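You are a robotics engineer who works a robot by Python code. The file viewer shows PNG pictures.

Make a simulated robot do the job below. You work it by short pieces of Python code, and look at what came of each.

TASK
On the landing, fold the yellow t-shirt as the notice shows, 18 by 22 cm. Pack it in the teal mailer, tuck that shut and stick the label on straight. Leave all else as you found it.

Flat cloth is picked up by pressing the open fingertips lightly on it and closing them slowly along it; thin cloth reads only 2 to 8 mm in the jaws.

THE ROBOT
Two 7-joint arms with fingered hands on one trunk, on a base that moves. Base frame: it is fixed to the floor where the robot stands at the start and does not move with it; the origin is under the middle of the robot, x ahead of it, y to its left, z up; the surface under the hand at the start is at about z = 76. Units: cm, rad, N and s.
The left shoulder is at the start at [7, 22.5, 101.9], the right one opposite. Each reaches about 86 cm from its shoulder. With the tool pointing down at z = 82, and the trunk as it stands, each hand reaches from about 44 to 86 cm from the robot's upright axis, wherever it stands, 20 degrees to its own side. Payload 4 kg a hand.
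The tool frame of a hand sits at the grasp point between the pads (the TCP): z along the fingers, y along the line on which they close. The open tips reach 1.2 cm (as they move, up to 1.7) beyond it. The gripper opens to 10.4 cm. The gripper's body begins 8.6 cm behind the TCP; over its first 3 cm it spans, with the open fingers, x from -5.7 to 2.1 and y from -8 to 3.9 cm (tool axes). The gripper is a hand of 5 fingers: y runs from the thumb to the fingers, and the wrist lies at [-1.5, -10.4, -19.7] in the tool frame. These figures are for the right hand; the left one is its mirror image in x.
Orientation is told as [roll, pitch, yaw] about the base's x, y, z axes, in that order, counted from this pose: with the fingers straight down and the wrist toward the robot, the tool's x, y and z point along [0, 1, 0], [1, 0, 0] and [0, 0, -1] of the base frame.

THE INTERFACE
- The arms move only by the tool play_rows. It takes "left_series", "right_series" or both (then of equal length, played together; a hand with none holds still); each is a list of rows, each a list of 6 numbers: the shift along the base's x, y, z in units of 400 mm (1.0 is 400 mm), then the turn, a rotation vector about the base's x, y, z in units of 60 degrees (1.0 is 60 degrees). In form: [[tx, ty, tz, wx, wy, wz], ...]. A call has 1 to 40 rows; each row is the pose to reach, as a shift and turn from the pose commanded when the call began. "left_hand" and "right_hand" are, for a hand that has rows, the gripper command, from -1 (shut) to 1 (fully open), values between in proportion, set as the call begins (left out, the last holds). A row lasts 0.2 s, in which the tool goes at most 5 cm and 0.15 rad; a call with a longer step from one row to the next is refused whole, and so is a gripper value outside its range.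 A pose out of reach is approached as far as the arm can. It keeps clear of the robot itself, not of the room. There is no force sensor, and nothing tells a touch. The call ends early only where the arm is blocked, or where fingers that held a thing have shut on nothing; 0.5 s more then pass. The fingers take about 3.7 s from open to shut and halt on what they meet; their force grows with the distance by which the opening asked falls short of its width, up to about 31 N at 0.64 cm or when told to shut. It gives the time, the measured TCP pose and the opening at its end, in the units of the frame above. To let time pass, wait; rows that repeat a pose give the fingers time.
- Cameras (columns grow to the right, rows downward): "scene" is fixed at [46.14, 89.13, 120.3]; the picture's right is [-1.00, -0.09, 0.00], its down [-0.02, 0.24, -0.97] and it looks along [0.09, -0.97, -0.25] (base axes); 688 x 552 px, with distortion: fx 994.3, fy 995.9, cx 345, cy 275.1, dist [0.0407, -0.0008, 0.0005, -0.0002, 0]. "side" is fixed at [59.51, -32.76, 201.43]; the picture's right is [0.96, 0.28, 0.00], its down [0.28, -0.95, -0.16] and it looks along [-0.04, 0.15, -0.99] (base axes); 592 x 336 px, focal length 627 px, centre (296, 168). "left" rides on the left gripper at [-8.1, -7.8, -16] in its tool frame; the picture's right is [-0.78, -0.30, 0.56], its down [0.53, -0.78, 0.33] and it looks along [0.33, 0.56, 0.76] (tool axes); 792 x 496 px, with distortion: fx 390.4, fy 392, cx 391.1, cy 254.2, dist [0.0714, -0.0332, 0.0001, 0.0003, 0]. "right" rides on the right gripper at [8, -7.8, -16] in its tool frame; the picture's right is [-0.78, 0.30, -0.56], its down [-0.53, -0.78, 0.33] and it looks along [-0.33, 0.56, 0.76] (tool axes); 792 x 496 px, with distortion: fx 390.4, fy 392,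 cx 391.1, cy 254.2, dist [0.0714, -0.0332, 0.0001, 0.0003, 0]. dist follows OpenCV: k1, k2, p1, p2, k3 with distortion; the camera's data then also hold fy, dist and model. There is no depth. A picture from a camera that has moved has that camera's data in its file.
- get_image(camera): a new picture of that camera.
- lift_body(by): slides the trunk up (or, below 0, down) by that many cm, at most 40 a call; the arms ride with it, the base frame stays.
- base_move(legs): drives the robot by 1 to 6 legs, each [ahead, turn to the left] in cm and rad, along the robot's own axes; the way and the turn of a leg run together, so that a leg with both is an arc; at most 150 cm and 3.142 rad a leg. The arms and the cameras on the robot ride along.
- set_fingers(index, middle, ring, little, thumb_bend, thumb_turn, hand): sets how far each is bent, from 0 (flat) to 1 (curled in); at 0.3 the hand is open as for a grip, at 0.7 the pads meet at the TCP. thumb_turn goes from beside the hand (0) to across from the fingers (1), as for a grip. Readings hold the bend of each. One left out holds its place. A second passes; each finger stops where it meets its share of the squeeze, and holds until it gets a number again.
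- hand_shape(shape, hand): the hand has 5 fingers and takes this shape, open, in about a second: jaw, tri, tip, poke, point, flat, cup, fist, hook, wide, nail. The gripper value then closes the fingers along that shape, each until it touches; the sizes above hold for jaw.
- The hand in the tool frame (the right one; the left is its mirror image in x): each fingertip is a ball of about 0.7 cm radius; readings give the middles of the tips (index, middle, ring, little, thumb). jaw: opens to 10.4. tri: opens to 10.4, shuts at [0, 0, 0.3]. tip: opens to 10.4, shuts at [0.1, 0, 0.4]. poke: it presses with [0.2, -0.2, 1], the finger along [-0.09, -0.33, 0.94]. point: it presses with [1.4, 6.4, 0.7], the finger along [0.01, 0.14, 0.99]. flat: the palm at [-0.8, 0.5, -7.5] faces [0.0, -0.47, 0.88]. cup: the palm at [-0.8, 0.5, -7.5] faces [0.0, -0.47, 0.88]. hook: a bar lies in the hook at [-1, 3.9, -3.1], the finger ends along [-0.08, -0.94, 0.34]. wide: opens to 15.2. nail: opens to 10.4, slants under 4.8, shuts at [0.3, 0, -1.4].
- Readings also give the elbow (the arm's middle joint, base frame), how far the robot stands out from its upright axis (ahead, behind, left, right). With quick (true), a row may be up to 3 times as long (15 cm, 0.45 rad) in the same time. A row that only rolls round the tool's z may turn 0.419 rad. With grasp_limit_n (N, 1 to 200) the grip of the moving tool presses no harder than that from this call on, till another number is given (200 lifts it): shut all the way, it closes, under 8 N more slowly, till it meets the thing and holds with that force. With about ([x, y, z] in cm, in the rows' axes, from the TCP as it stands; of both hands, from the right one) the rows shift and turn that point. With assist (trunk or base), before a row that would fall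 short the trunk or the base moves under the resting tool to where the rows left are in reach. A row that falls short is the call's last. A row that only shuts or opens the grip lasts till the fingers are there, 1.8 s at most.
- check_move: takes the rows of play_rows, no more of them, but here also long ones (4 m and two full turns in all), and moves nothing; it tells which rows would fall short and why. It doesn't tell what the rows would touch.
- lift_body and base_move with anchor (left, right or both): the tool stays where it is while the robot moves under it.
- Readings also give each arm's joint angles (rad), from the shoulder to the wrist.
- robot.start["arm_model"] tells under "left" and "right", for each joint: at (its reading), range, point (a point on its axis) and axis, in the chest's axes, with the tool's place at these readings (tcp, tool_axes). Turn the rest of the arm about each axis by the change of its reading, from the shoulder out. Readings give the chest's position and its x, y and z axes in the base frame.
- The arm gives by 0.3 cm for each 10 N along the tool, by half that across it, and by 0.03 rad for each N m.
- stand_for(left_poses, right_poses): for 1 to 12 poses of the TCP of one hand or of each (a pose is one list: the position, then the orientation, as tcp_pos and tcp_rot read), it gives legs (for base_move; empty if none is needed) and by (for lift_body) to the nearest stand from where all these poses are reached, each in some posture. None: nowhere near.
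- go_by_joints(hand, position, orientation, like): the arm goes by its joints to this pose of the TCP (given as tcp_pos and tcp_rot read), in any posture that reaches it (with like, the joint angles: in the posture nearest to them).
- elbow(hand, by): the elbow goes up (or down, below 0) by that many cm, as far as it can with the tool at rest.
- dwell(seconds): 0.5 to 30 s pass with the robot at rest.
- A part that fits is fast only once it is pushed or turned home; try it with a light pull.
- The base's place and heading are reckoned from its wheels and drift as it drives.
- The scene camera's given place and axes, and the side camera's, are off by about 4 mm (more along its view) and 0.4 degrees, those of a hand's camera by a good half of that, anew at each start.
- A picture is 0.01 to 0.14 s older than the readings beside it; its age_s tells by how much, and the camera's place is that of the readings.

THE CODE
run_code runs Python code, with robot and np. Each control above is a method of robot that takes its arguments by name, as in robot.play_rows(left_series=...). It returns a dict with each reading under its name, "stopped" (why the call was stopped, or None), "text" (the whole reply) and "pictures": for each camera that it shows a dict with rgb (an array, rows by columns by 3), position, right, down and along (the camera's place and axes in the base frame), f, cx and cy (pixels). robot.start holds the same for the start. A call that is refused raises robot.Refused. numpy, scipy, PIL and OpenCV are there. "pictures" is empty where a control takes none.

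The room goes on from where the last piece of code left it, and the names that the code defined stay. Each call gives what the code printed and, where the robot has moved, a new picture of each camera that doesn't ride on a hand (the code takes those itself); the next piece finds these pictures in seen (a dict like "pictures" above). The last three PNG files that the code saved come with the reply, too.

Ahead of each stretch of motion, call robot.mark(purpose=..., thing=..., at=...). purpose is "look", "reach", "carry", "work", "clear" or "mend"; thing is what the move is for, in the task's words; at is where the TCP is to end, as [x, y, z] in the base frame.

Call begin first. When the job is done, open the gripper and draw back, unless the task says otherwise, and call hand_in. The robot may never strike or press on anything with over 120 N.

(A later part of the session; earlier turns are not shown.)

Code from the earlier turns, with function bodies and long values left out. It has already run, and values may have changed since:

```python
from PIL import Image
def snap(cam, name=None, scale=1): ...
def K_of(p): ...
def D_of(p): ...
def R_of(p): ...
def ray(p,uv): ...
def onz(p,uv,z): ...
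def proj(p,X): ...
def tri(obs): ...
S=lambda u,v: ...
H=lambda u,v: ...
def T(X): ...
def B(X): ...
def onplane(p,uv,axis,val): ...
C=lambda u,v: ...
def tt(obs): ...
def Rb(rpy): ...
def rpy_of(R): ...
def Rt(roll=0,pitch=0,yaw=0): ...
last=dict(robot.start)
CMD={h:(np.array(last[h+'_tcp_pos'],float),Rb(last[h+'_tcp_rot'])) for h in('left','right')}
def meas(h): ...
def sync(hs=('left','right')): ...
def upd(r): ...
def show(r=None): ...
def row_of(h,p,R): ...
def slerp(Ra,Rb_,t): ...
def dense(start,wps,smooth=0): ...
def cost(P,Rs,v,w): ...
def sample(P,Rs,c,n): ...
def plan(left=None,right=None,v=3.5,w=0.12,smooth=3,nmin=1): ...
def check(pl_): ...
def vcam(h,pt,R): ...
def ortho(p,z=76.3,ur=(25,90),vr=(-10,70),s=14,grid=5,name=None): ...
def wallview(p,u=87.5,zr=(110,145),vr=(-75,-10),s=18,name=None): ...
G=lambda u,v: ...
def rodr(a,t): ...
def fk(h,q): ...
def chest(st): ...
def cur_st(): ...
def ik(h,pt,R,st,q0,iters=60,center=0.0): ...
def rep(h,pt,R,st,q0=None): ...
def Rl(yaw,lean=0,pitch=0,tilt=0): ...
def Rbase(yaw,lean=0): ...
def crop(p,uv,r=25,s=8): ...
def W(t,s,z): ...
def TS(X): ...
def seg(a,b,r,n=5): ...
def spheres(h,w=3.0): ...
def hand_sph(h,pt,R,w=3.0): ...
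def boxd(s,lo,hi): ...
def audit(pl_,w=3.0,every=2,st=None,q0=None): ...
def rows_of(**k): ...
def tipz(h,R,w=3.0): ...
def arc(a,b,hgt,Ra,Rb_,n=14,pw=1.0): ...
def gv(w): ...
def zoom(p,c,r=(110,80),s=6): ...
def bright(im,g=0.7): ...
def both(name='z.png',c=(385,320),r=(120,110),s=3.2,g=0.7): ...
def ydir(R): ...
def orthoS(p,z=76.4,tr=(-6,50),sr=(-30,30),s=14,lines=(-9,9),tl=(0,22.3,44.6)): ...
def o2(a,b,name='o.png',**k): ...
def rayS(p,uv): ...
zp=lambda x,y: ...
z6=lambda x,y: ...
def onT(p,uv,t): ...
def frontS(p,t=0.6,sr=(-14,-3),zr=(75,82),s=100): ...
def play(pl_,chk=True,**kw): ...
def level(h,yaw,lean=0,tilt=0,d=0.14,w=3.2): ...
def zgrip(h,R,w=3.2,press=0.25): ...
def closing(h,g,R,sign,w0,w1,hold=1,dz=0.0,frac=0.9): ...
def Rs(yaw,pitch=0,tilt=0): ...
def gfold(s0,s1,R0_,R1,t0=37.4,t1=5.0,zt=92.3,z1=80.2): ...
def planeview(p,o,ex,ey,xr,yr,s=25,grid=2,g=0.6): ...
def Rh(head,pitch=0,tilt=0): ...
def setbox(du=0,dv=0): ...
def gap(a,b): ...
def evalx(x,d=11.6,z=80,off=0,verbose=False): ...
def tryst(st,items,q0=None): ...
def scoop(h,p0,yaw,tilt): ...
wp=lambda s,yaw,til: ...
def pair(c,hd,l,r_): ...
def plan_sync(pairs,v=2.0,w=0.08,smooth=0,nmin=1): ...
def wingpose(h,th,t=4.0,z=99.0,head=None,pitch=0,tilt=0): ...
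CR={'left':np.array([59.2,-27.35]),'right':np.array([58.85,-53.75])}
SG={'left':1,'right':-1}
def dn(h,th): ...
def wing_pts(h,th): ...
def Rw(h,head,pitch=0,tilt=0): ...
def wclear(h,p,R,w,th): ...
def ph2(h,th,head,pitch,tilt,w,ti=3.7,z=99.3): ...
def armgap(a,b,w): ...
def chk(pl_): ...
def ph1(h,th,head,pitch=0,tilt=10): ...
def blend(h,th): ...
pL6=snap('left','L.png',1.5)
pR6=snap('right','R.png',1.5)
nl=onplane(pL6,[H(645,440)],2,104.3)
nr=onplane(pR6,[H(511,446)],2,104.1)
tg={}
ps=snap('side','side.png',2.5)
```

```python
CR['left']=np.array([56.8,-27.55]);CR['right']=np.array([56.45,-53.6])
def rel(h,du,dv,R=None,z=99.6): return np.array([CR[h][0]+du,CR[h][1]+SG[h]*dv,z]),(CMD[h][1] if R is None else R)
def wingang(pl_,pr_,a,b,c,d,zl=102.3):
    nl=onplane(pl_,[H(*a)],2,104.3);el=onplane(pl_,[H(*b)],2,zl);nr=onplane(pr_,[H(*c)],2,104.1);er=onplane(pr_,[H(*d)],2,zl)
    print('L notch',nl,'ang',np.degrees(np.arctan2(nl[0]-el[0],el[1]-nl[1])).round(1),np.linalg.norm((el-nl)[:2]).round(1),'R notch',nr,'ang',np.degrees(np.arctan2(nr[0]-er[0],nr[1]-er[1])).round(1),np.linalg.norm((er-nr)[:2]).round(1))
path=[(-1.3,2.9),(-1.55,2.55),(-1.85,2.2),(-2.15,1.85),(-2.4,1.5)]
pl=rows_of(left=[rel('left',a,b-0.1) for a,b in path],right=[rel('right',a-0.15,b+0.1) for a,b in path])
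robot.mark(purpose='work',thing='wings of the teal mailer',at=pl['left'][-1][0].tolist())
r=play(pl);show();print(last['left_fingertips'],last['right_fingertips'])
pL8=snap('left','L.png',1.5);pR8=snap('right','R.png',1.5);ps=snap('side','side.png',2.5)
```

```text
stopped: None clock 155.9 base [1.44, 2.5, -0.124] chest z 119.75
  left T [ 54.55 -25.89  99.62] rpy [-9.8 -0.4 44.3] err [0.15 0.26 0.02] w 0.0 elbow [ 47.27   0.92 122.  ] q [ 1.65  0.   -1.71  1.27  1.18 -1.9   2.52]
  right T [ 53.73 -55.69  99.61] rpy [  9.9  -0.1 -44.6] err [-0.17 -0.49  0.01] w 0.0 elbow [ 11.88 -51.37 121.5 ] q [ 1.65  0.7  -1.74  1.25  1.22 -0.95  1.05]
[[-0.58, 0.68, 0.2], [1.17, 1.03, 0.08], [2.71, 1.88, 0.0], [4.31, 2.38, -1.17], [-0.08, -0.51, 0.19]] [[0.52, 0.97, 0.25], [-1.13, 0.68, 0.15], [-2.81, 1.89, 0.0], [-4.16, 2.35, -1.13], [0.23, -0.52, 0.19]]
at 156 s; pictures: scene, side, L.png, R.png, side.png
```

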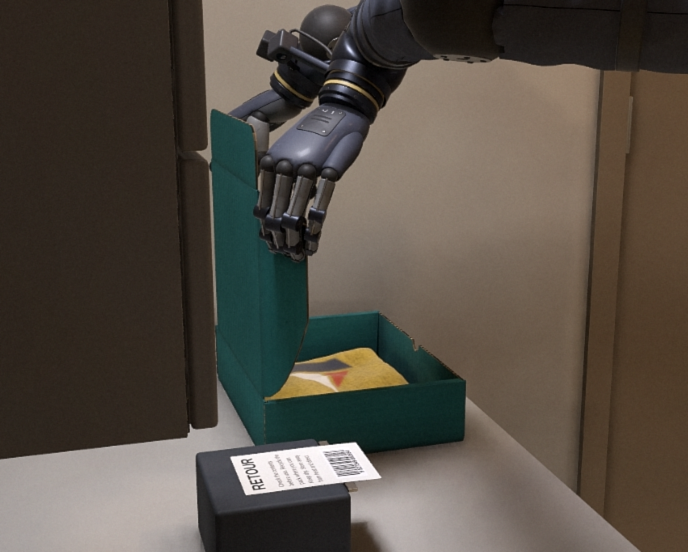

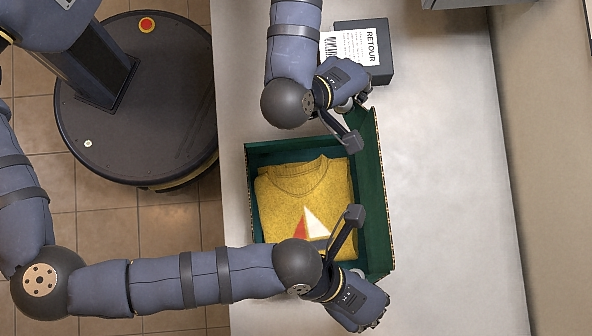

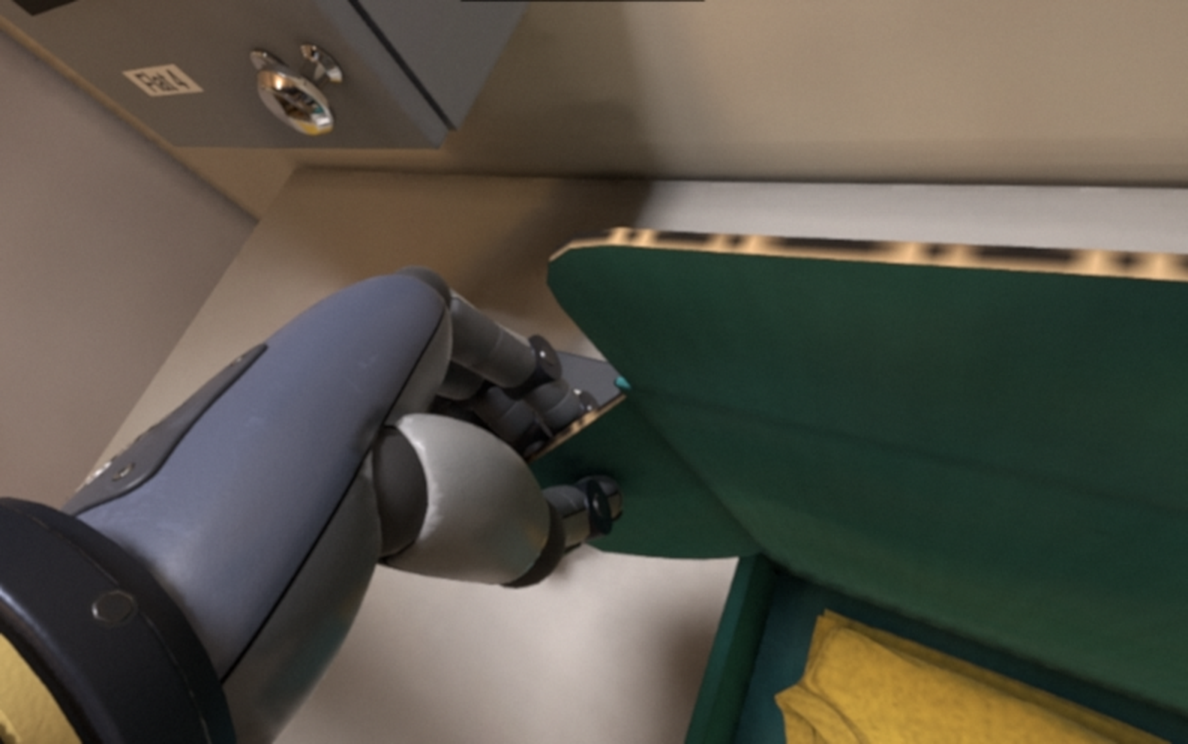

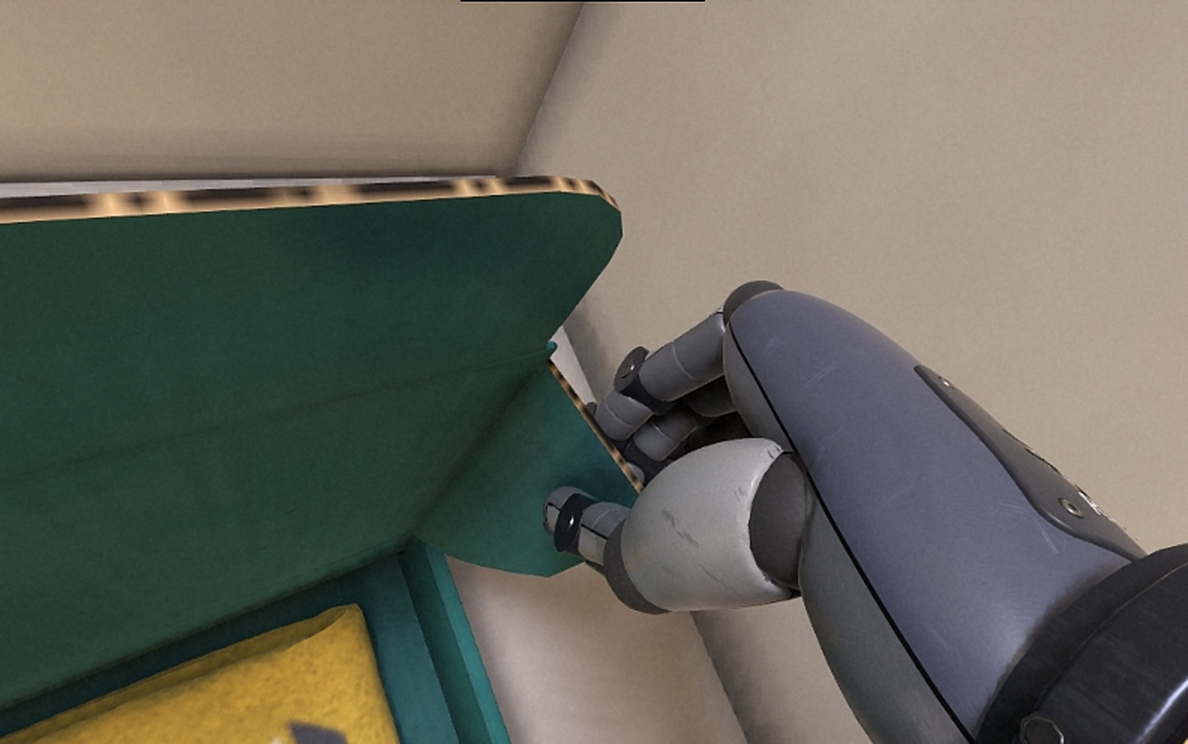

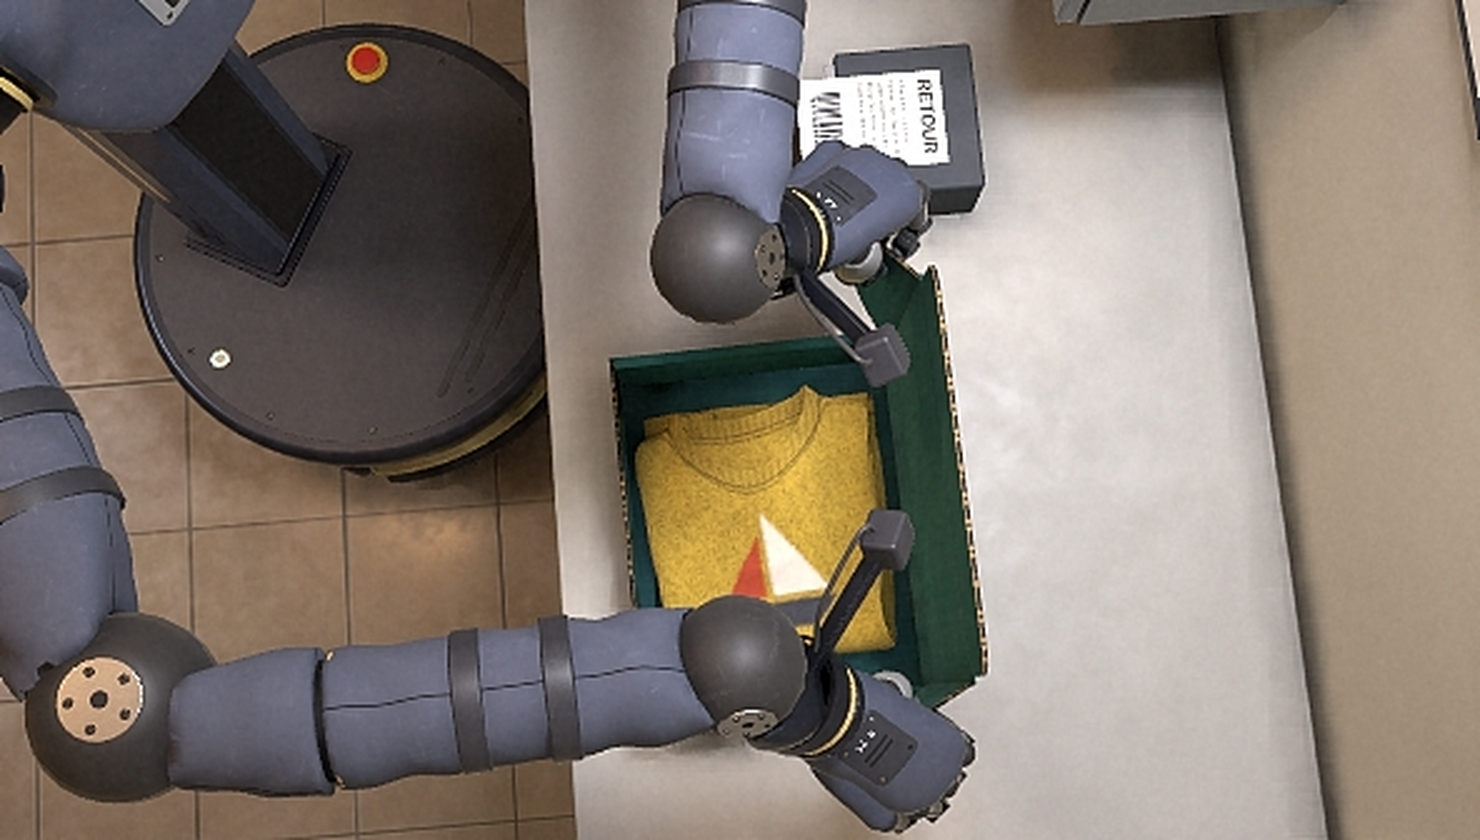

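```python
wingang(pL8,pR8,(625,398),(530,461),(549,364),(640,491))
print('front L',onplane(ps,[S(611,360)],2,82.6),'flap top',onplane(ps,[S(935,272)],2,110.5),onplane(ps,[S(985,672)],2,110.5))
for h in('left','right'):
    p,R=meas(h);print(h,(T(p)+T(np.array(last[h+'_fingertips'])@R.T)).round(2)[[0,1,4]].tolist())
```

```text
L notch [ 56.34 -28.18 104.3 ] ang 31.5 3.9 R notch [ 56.64 -53.93 104.1 ] ang 59.7 4.4
front L [ 35.78 -27.18  82.6 ] flap top [ 57.31 -29.22 110.5 ] [ 57.77 -52.91 110.5 ]
left [[55.46, -25.84, 99.53], [54.49, -24.35, 99.35], [54.26, -26.32, 99.44]]
right [[54.81, -55.98, 99.46], [53.45, -56.95, 99.27], [53.54, -55.14, 99.46]]
at 156 s; pictures: none, as the robot has not moved
```

```python
pl0,pr0=T(CMD['left'][0]),T(CMD['right'][0])
n=5
pl=rows_of(left=[(pl0+np.array([-0.75,-0.6,0])*k/n,Rw('left',44+11*min(1,k/3),0,10)) for k in range(1,n+1)],
           right=[(pr0+np.array([-0.1,0.55,0])*k/n,Rw('right',44-15*min(1,k/3),0,10)) for k in range(1,n+1)])
audit(pl,w=0.3,every=1)
robot.mark(purpose='work',thing='wings of the teal mailer',at=pl['left'][-1][0].tolist())
r=play(pl);show();print(last['left_fingertips'],last['right_fingertips'])
pL9=snap('left','L.png',1.5);pR9=snap('right','R.png',1.5);ps=snap('side','side.png',2.5)
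```

```text
left {'err': 0.0, 'margin': 0.16, 'low': 98.3, 'letter': 16.27, 'disp': 16.58, 'lid': 1.21, 'front': 20.78, 'wL': 15.32, 'wR': 30.21, 'wall': 33.71}
  right {'err': 0.0, 'margin': 0.92, 'low': 98.3, 'letter': 36.69, 'disp': 40.51, 'lid': 0.86, 'front': 21.62, 'wL': 30.71, 'wR': 15.35, 'wall': 10.15}
  between arms 4.6, rows 5
stopped: None clock 157.3 base [1.44, 2.5, -0.124] chest z 119.73
  left T [ 53.74 -26.43  99.64] rpy [-9.8 -0.2 55.2] err [0.09 0.32 0.04] w 0.0 elbow [ 45.74  -1.38 121.6 ] q [ 1.64 -0.08 -1.71  1.13  1.24 -1.98  2.65]
  right T [ 53.69 -55.22  99.69] rpy [ 10.   -0.4 -29.7] err [-0.11 -0.57  0.09] w 0.15 elbow [ 11.1  -51.71 120.5 ] q [ 1.61  0.73 -1.67  1.21  1.4  -0.87  0.65]
[[-0.6, 0.88, 0.17], [1.23, 0.85, 0.24], [2.71, 1.88, 0.0], [4.31, 2.38, -1.17], [-0.08, -0.51, 0.19]] [[0.52, 1.25, 0.35], [-1.11, 0.12, -0.27], [-2.81, 1.89, 0.0], [-4.16, 2.35, -1.13], [0.56, -0.38, 0.18]]
at 157 s; pictures: scene, side, L.png, R.png, side.png
```

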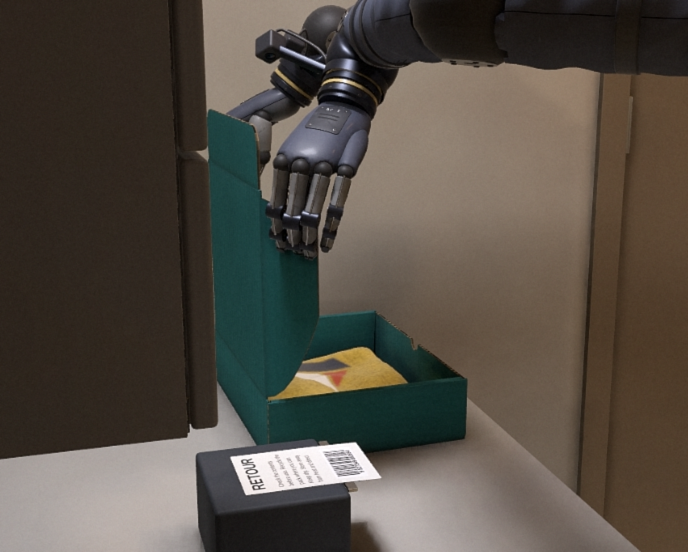

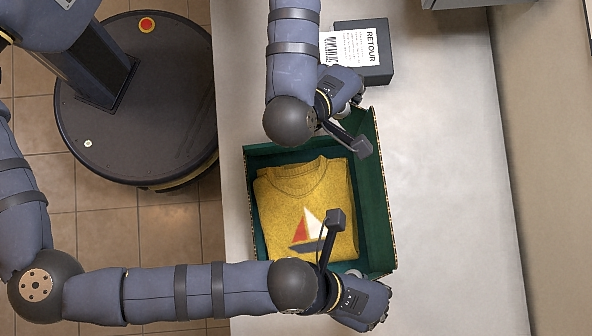

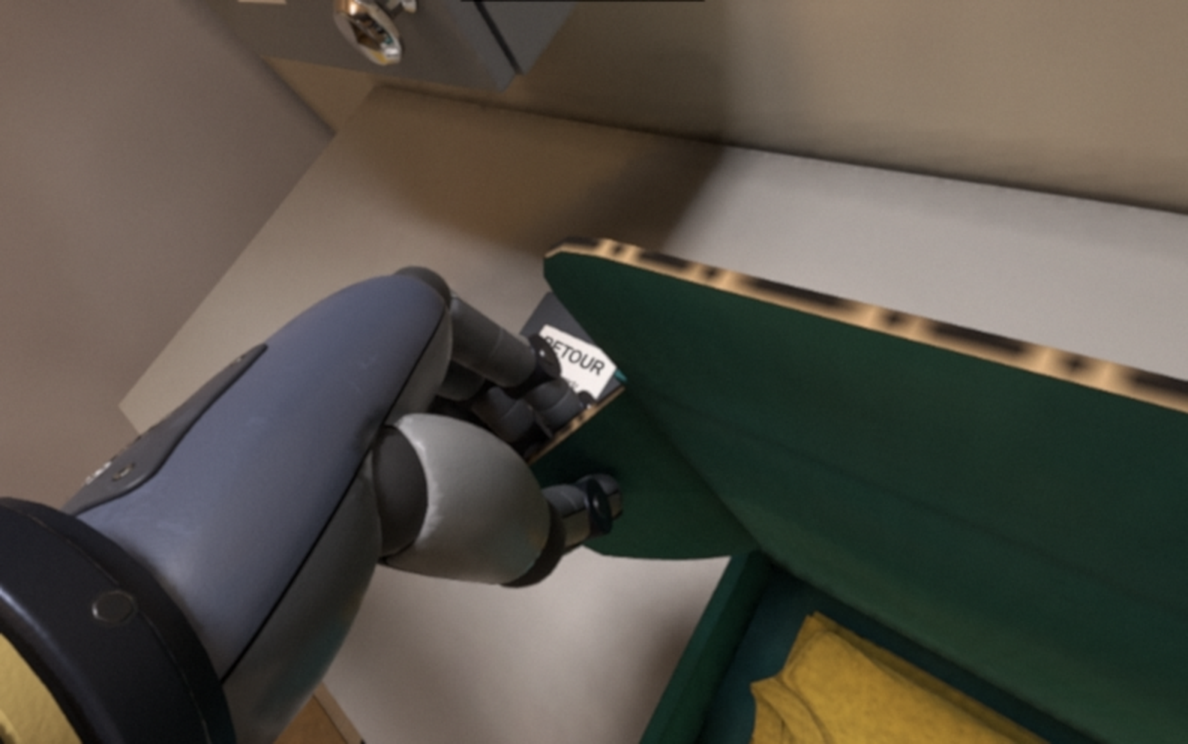

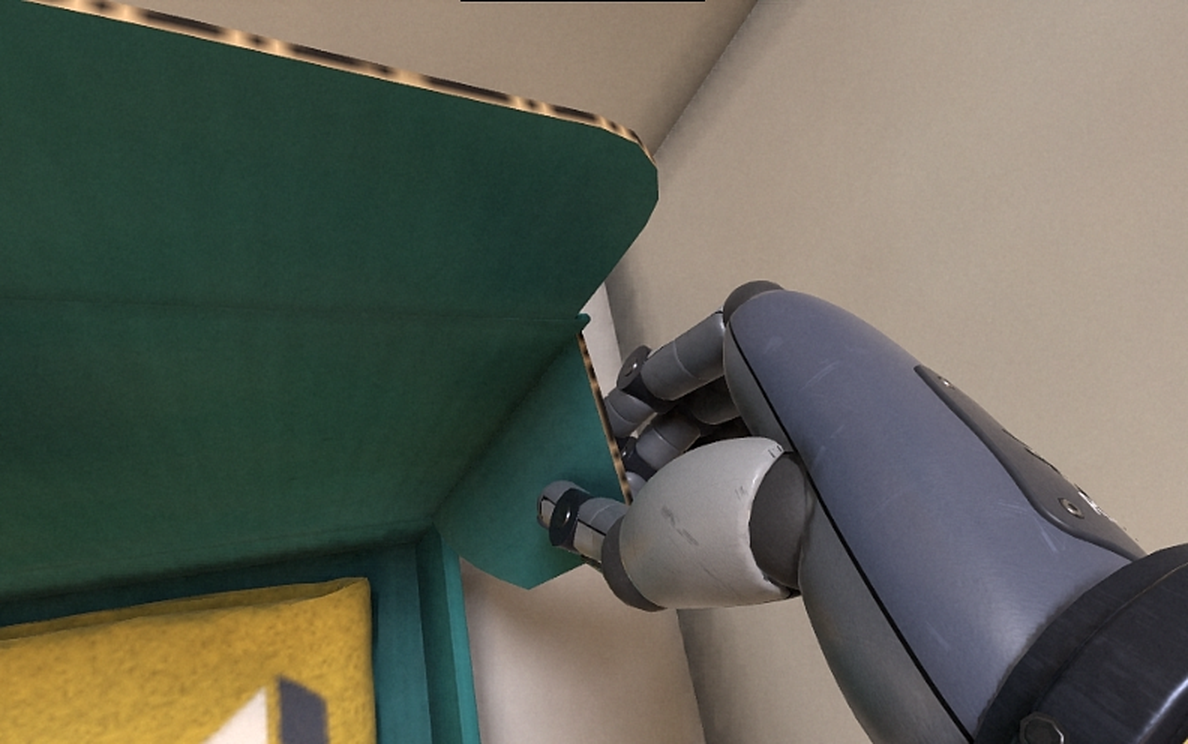

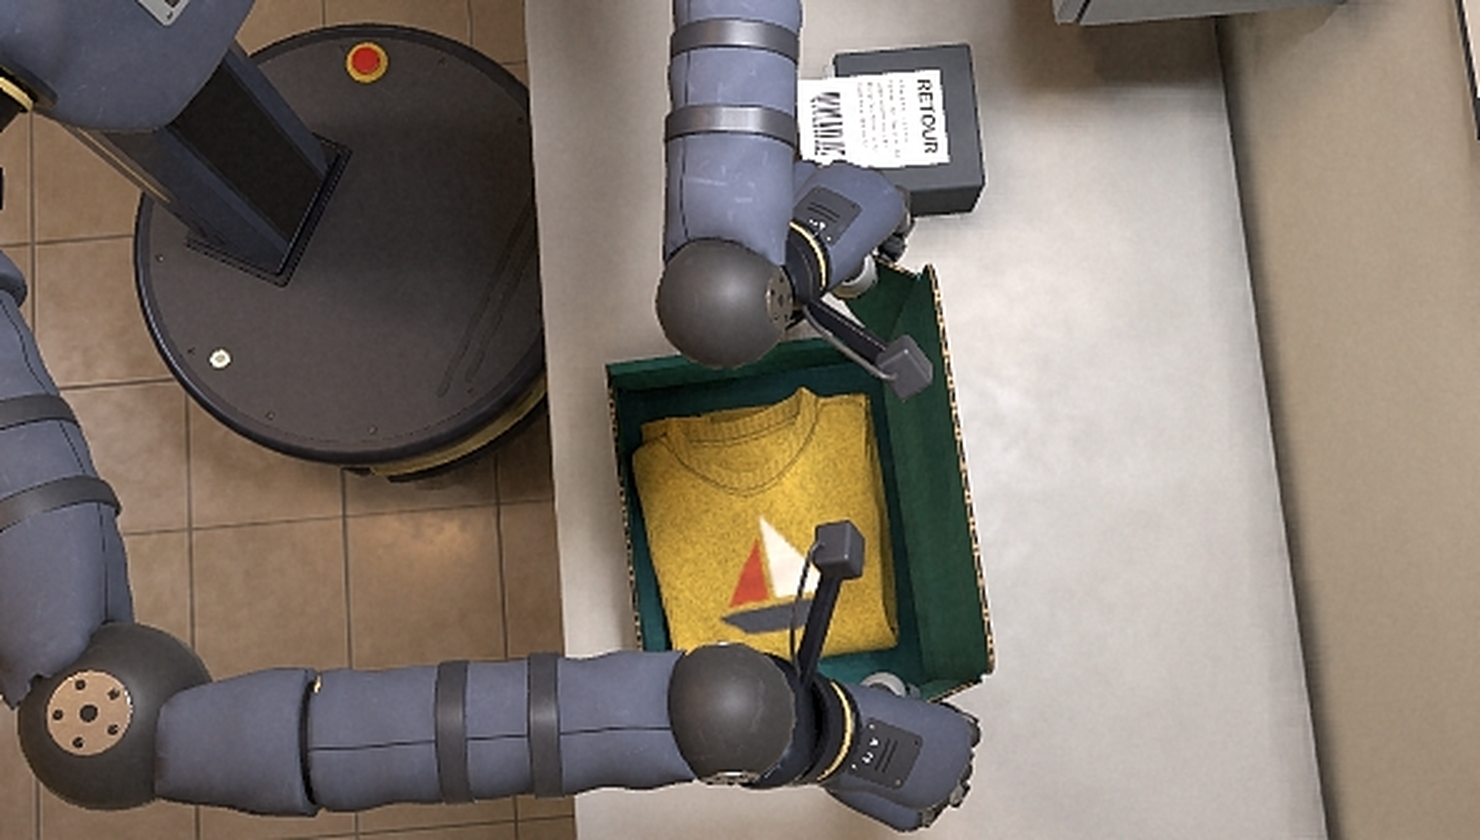

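```python
wingang(pL9,pR9,(624,390),(532,464),(580,335),(628,504))
print('front L',onplane(ps,[S(607,366)],2,82.6),'flap top',onplane(ps,[S(932,272)],2,110.5),onplane(ps,[S(992,668)],2,110.5))
for h in('left','right'):
    p,R=meas(h);print(h,(T(p)+T(np.array(last[h+'_fingertips'])@R.T)).round(2)[[0,1,4]].tolist())
Image.fromarray(np.hstack([bright(zoom(pL9,H(590,450),(70,70),5),0.5),bright(zoom(pR9,H(600,450),(70,70),5),0.5)])).save('z6.png')
```

```text
L notch [ 56.11 -28.18 104.3 ] ang 47.7 3.8 R notch [ 57.06 -53.9  104.1 ] ang 70.8 4.7
front L [ 35.44 -27.62  82.6 ] flap top [ 57.13 -29.21 110.5 ] [ 58.2  -52.72 110.5 ]
left [[54.75, -26.06, 99.58], [53.26, -25.07, 99.2], [53.54, -26.91, 99.46]]
right [[55.06, -55.34, 99.44], [53.23, -56.27, 99.76], [53.65, -54.52, 99.61]]
at 157 s; pictures: z6.png
```

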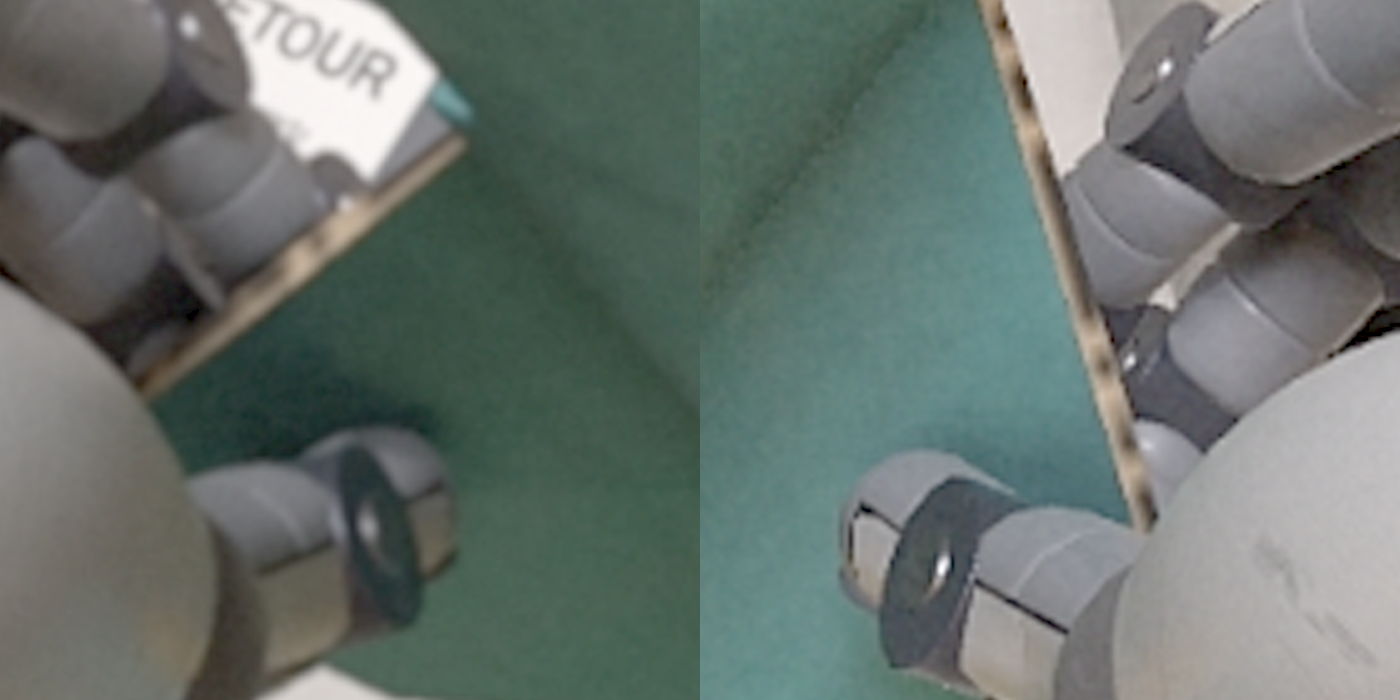

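```python
robot.mark(purpose='work',thing='wings of the teal mailer',at=CMD['left'][0].tolist())
for h in('right','left'):
    r=upd(robot.set_fingers(index=0.5,middle=0.76,hand=h))
    print(last['left_bend'],last['right_bend']);print(last['left_fingertips'],last['right_fingertips'])
show()
pL10=snap('left','L.png',1.5);pR10=snap('right','R.png',1.5);ps=snap('side','side.png',2.5)
```

```text
[0.71, 0.7, 0.62, 0.59, 0.71, 1.0] [0.58, 0.74, 0.61, 0.59, 0.73, 1.0]
[[-0.58, 0.59, 0.18], [1.23, 0.85, 0.24], [2.71, 1.88, 0.0], [4.31, 2.38, -1.17], [0.07, -0.55, 0.23]] [[0.42, 2.37, 0.28], [-0.97, 0.09, -0.43], [-2.81, 1.89, 0.0], [-4.16, 2.35, -1.13], [0.53, -0.26, 0.07]]
[0.65, 0.7, 0.62, 0.59, 0.72, 1.0] [0.57, 0.74, 0.61, 0.59, 0.73, 1.0]
[[-0.63, 1.58, 0.19], [1.05, 0.94, 0.08], [2.71, 1.88, 0.0], [4.31, 2.38, -1.17], [-0.07, -0.5, 0.21]] [[0.42, 2.37, 0.28], [-0.97, 0.09, -0.43], [-2.81, 1.89, 0.0], [-4.16, 2.35, -1.13], [0.49, -0.13, 0.04]]
stopped: None clock 159.5 base [1.44, 2.5, -0.124] chest z 119.73
  left T [ 53.64 -26.72  99.61] rpy [-9.8  0.  54.7] err [-0.01  0.03  0.01] w 0.62 elbow [ 45.67  -1.57 121.6 ] q [ 1.64 -0.09 -1.71  1.13  1.24 -1.97  2.64]
  right T [ 53.81 -54.71  99.56] rpy [ 10.1  -0.2 -29. ] err [ 0.01 -0.06 -0.04] w 1.18 elbow [ 11.23 -51.66 120.5 ] q [ 1.61  0.72 -1.67  1.21  1.4  -0.87  0.64]
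at 159 s; pictures: scene, side, L.png, R.png, side.png
```

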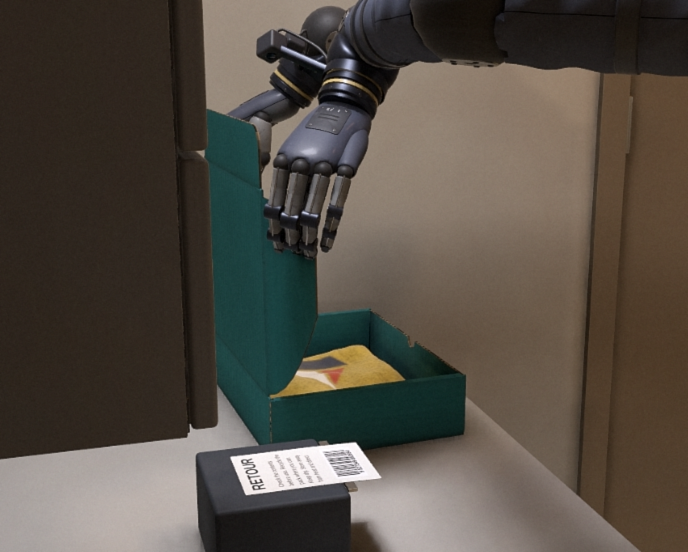

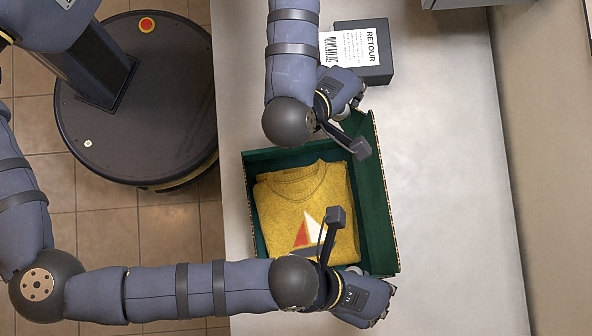

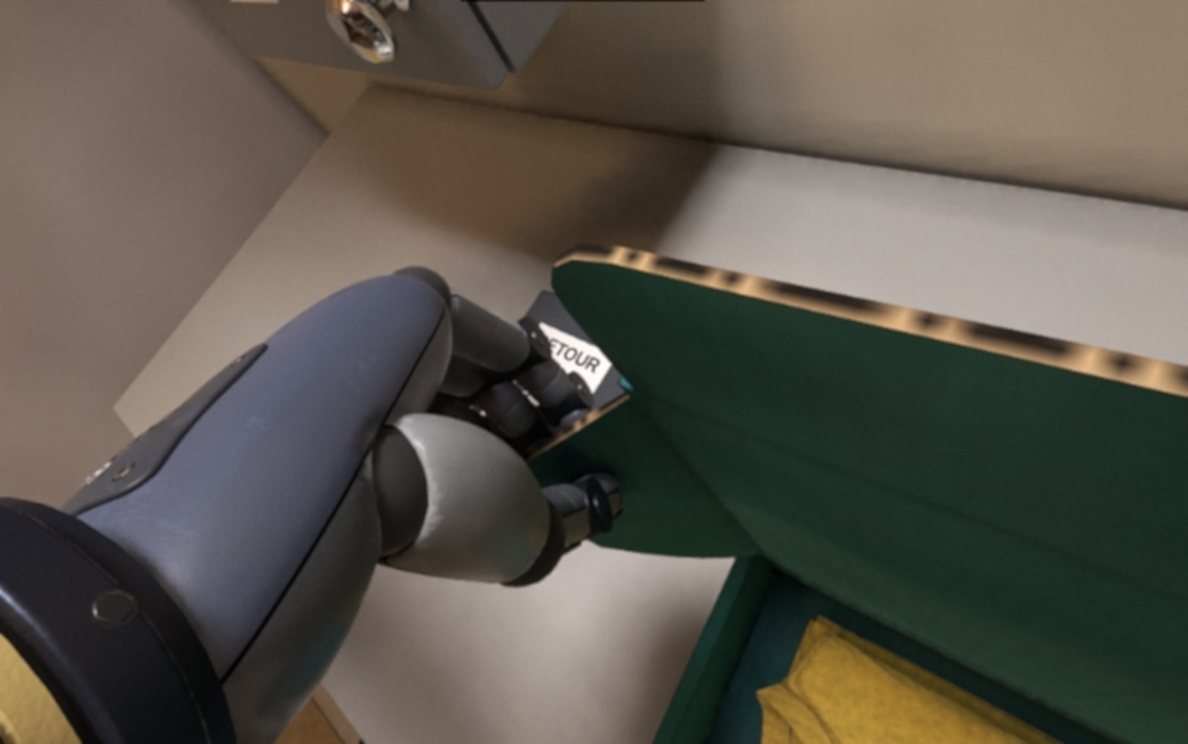

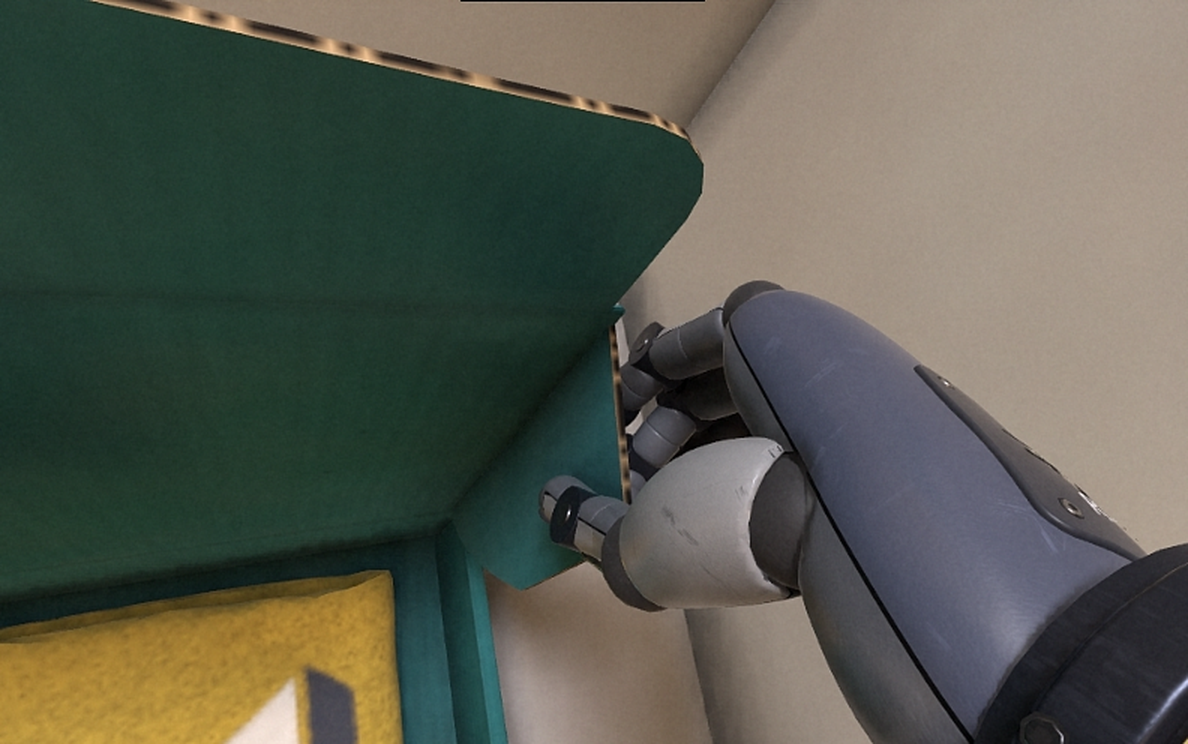

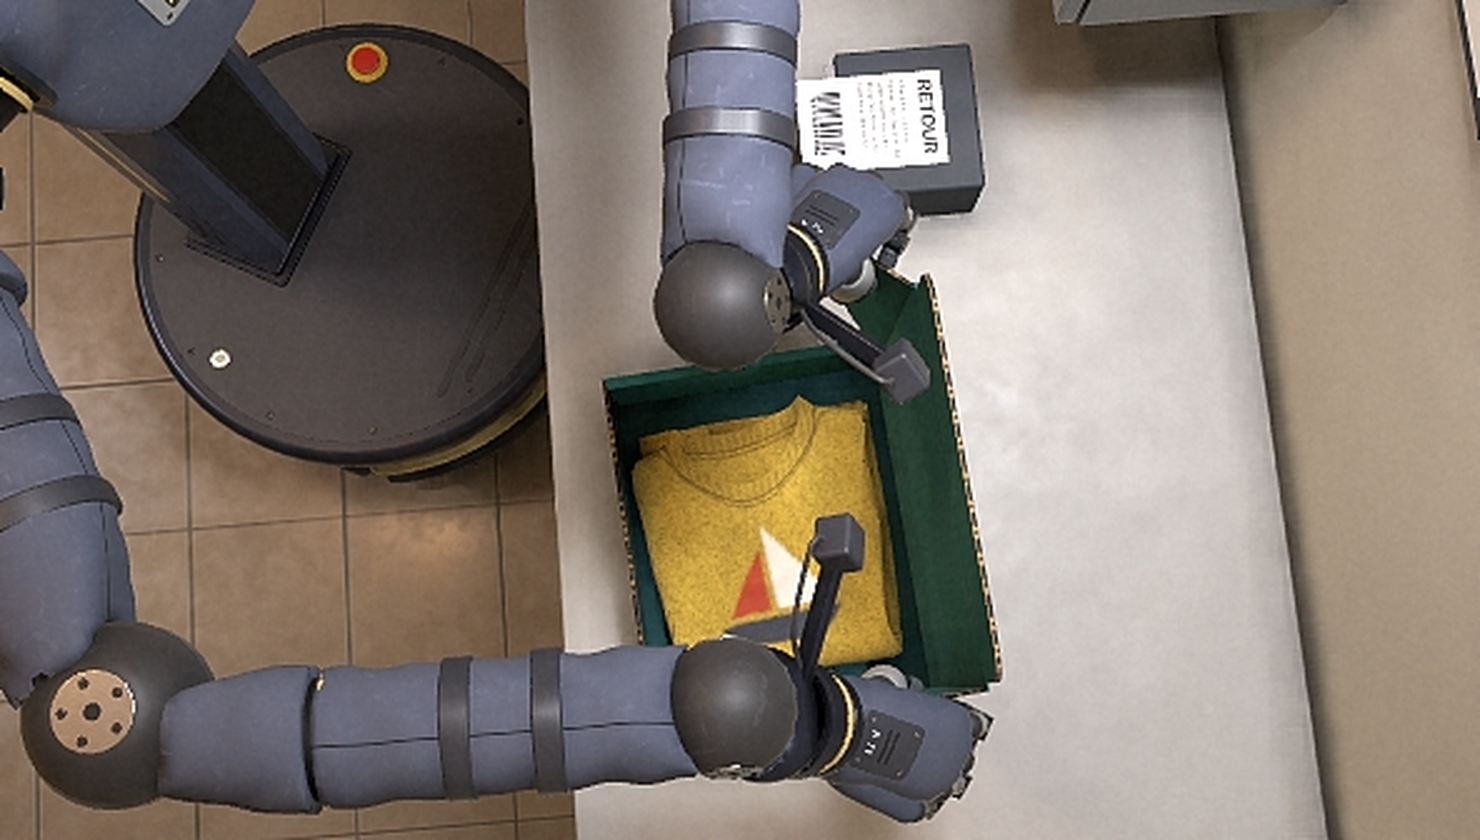

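```python
wingang(pL10,pR10,(629,398),(528,462),(610,327),(627,505))
print('front L',onplane(ps,[S(603,380)],2,82.6),'flap top',onplane(ps,[S(928,282)],2,110.5),onplane(ps,[S(999,678)],2,110.5))
for h in('left','right'):
    p,R=meas(h);print(h,(T(p)+T(np.array(last[h+'_fingertips'])@R.T)).round(2)[[0,1,2,4]].tolist())
Image.fromarray(np.hstack([bright(zoom(pL10,H(590,450),(70,70),5),0.5),bright(zoom(pR10,H(600,450),(70,70),5),0.5)])).save('z7.png')
```

```text
L notch [ 55.85 -28.73 104.3 ] ang 41.9 4.0 R notch [ 57.44 -54.32 104.1 ] ang 83.6 4.7
front L [ 35.06 -28.69  82.6 ] flap top [ 56.83 -29.8  110.5 ] [ 58.53 -53.31 110.5 ]
left [[55.08, -25.8, 99.53], [53.35, -25.36, 99.35], [52.55, -23.64, 99.15], [53.43, -27.19, 99.41]]
right [[56.11, -55.45, 99.37], [53.39, -55.65, 99.81], [54.12, -58.04, 99.08], [53.93, -54.22, 99.61]]
at 159 s; pictures: z7.png
```

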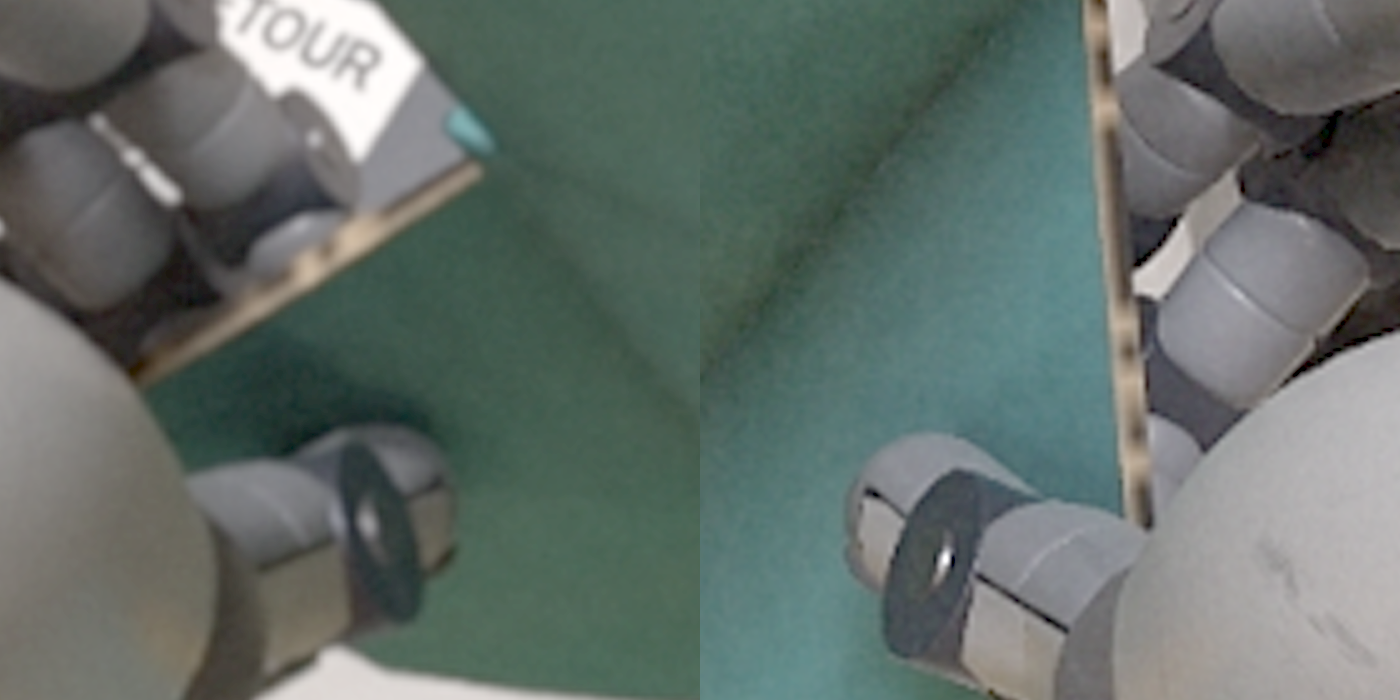

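```python
pl0,pr0=T(CMD['left'][0]),T(CMD['right'][0])
n=6
dl=[(-0.1,-0.2),(-0.25,-0.45),(-0.45,-0.75),(-0.6,-1.05),(-0.7,-1.4),(-0.75,-1.75)]
pl=rows_of(left=[(pl0+np.array([a,b,0]),Rw('left',55-3*(k+1)/n,0,10)) for k,(a,b) in enumerate(dl)],
           right=[(pr0+np.array([-0.75,0.95,0])*k/n,Rw('right',29+3*k/n,0,10)) for k in range(1,n+1)])
audit(pl,w=0.3,every=1)
robot.mark(purpose='work',thing='wings of the teal mailer',at=pl['left'][-1][0].tolist())
r=play(pl);show();print(last['left_fingertips'],last['right_fingertips'])
pL11=snap('left','L.png',1.5);pR11=snap('right','R.png',1.5);ps=snap('side','side.png',2.5)
```

```text
left {'err': 0.0, 'margin': 0.12, 'low': 98.3, 'letter': 17.28, 'disp': 16.98, 'lid': 2.26, 'front': 20.28, 'wL': 15.3, 'wR': 28.76, 'wall': 32.0}
  right {'err': 0.0, 'margin': 0.96, 'low': 98.3, 'letter': 36.83, 'disp': 39.6, 'lid': 1.04, 'front': 21.14, 'wL': 29.87, 'wR': 15.3, 'wall': 10.62}
  between arms 2.0, rows 6
stopped: None clock 161.1 base [1.44, 2.5, -0.124] chest z 119.83
  left T [ 52.83 -28.43  99.65] rpy [-9.7 -0.3 51.8] err [-0.07  0.07  0.05] w 0.37 elbow [ 44.67  -2.79 121.6 ] q [ 1.64 -0.14 -1.71  1.08  1.22 -1.95  2.6 ]
  right T [ 53.05 -53.92  99.58] rpy [  9.5  -0.3 -32.3] err [-0.   -0.22 -0.02] w 2.2 elbow [ 10.59 -51.94 121.2 ] q [ 1.64  0.74 -1.71  1.3   1.32 -0.88  0.8 ]
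[[-0.61, 1.67, 0.17], [1.03, 0.87, 0.05], [2.71, 1.88, 0.0], [4.31, 2.38, -1.17], [-0.16, -0.08, 0.0]] [[0.42, 3.59, 0.3], [-0.9, -0.06, -0.57], [-2.81, 1.89, 0.0], [-4.16, 2.35, -1.13], [0.74, -0.07, -0.04]]
at 161 s; pictures: scene, side, L.png, R.png, side.png
```

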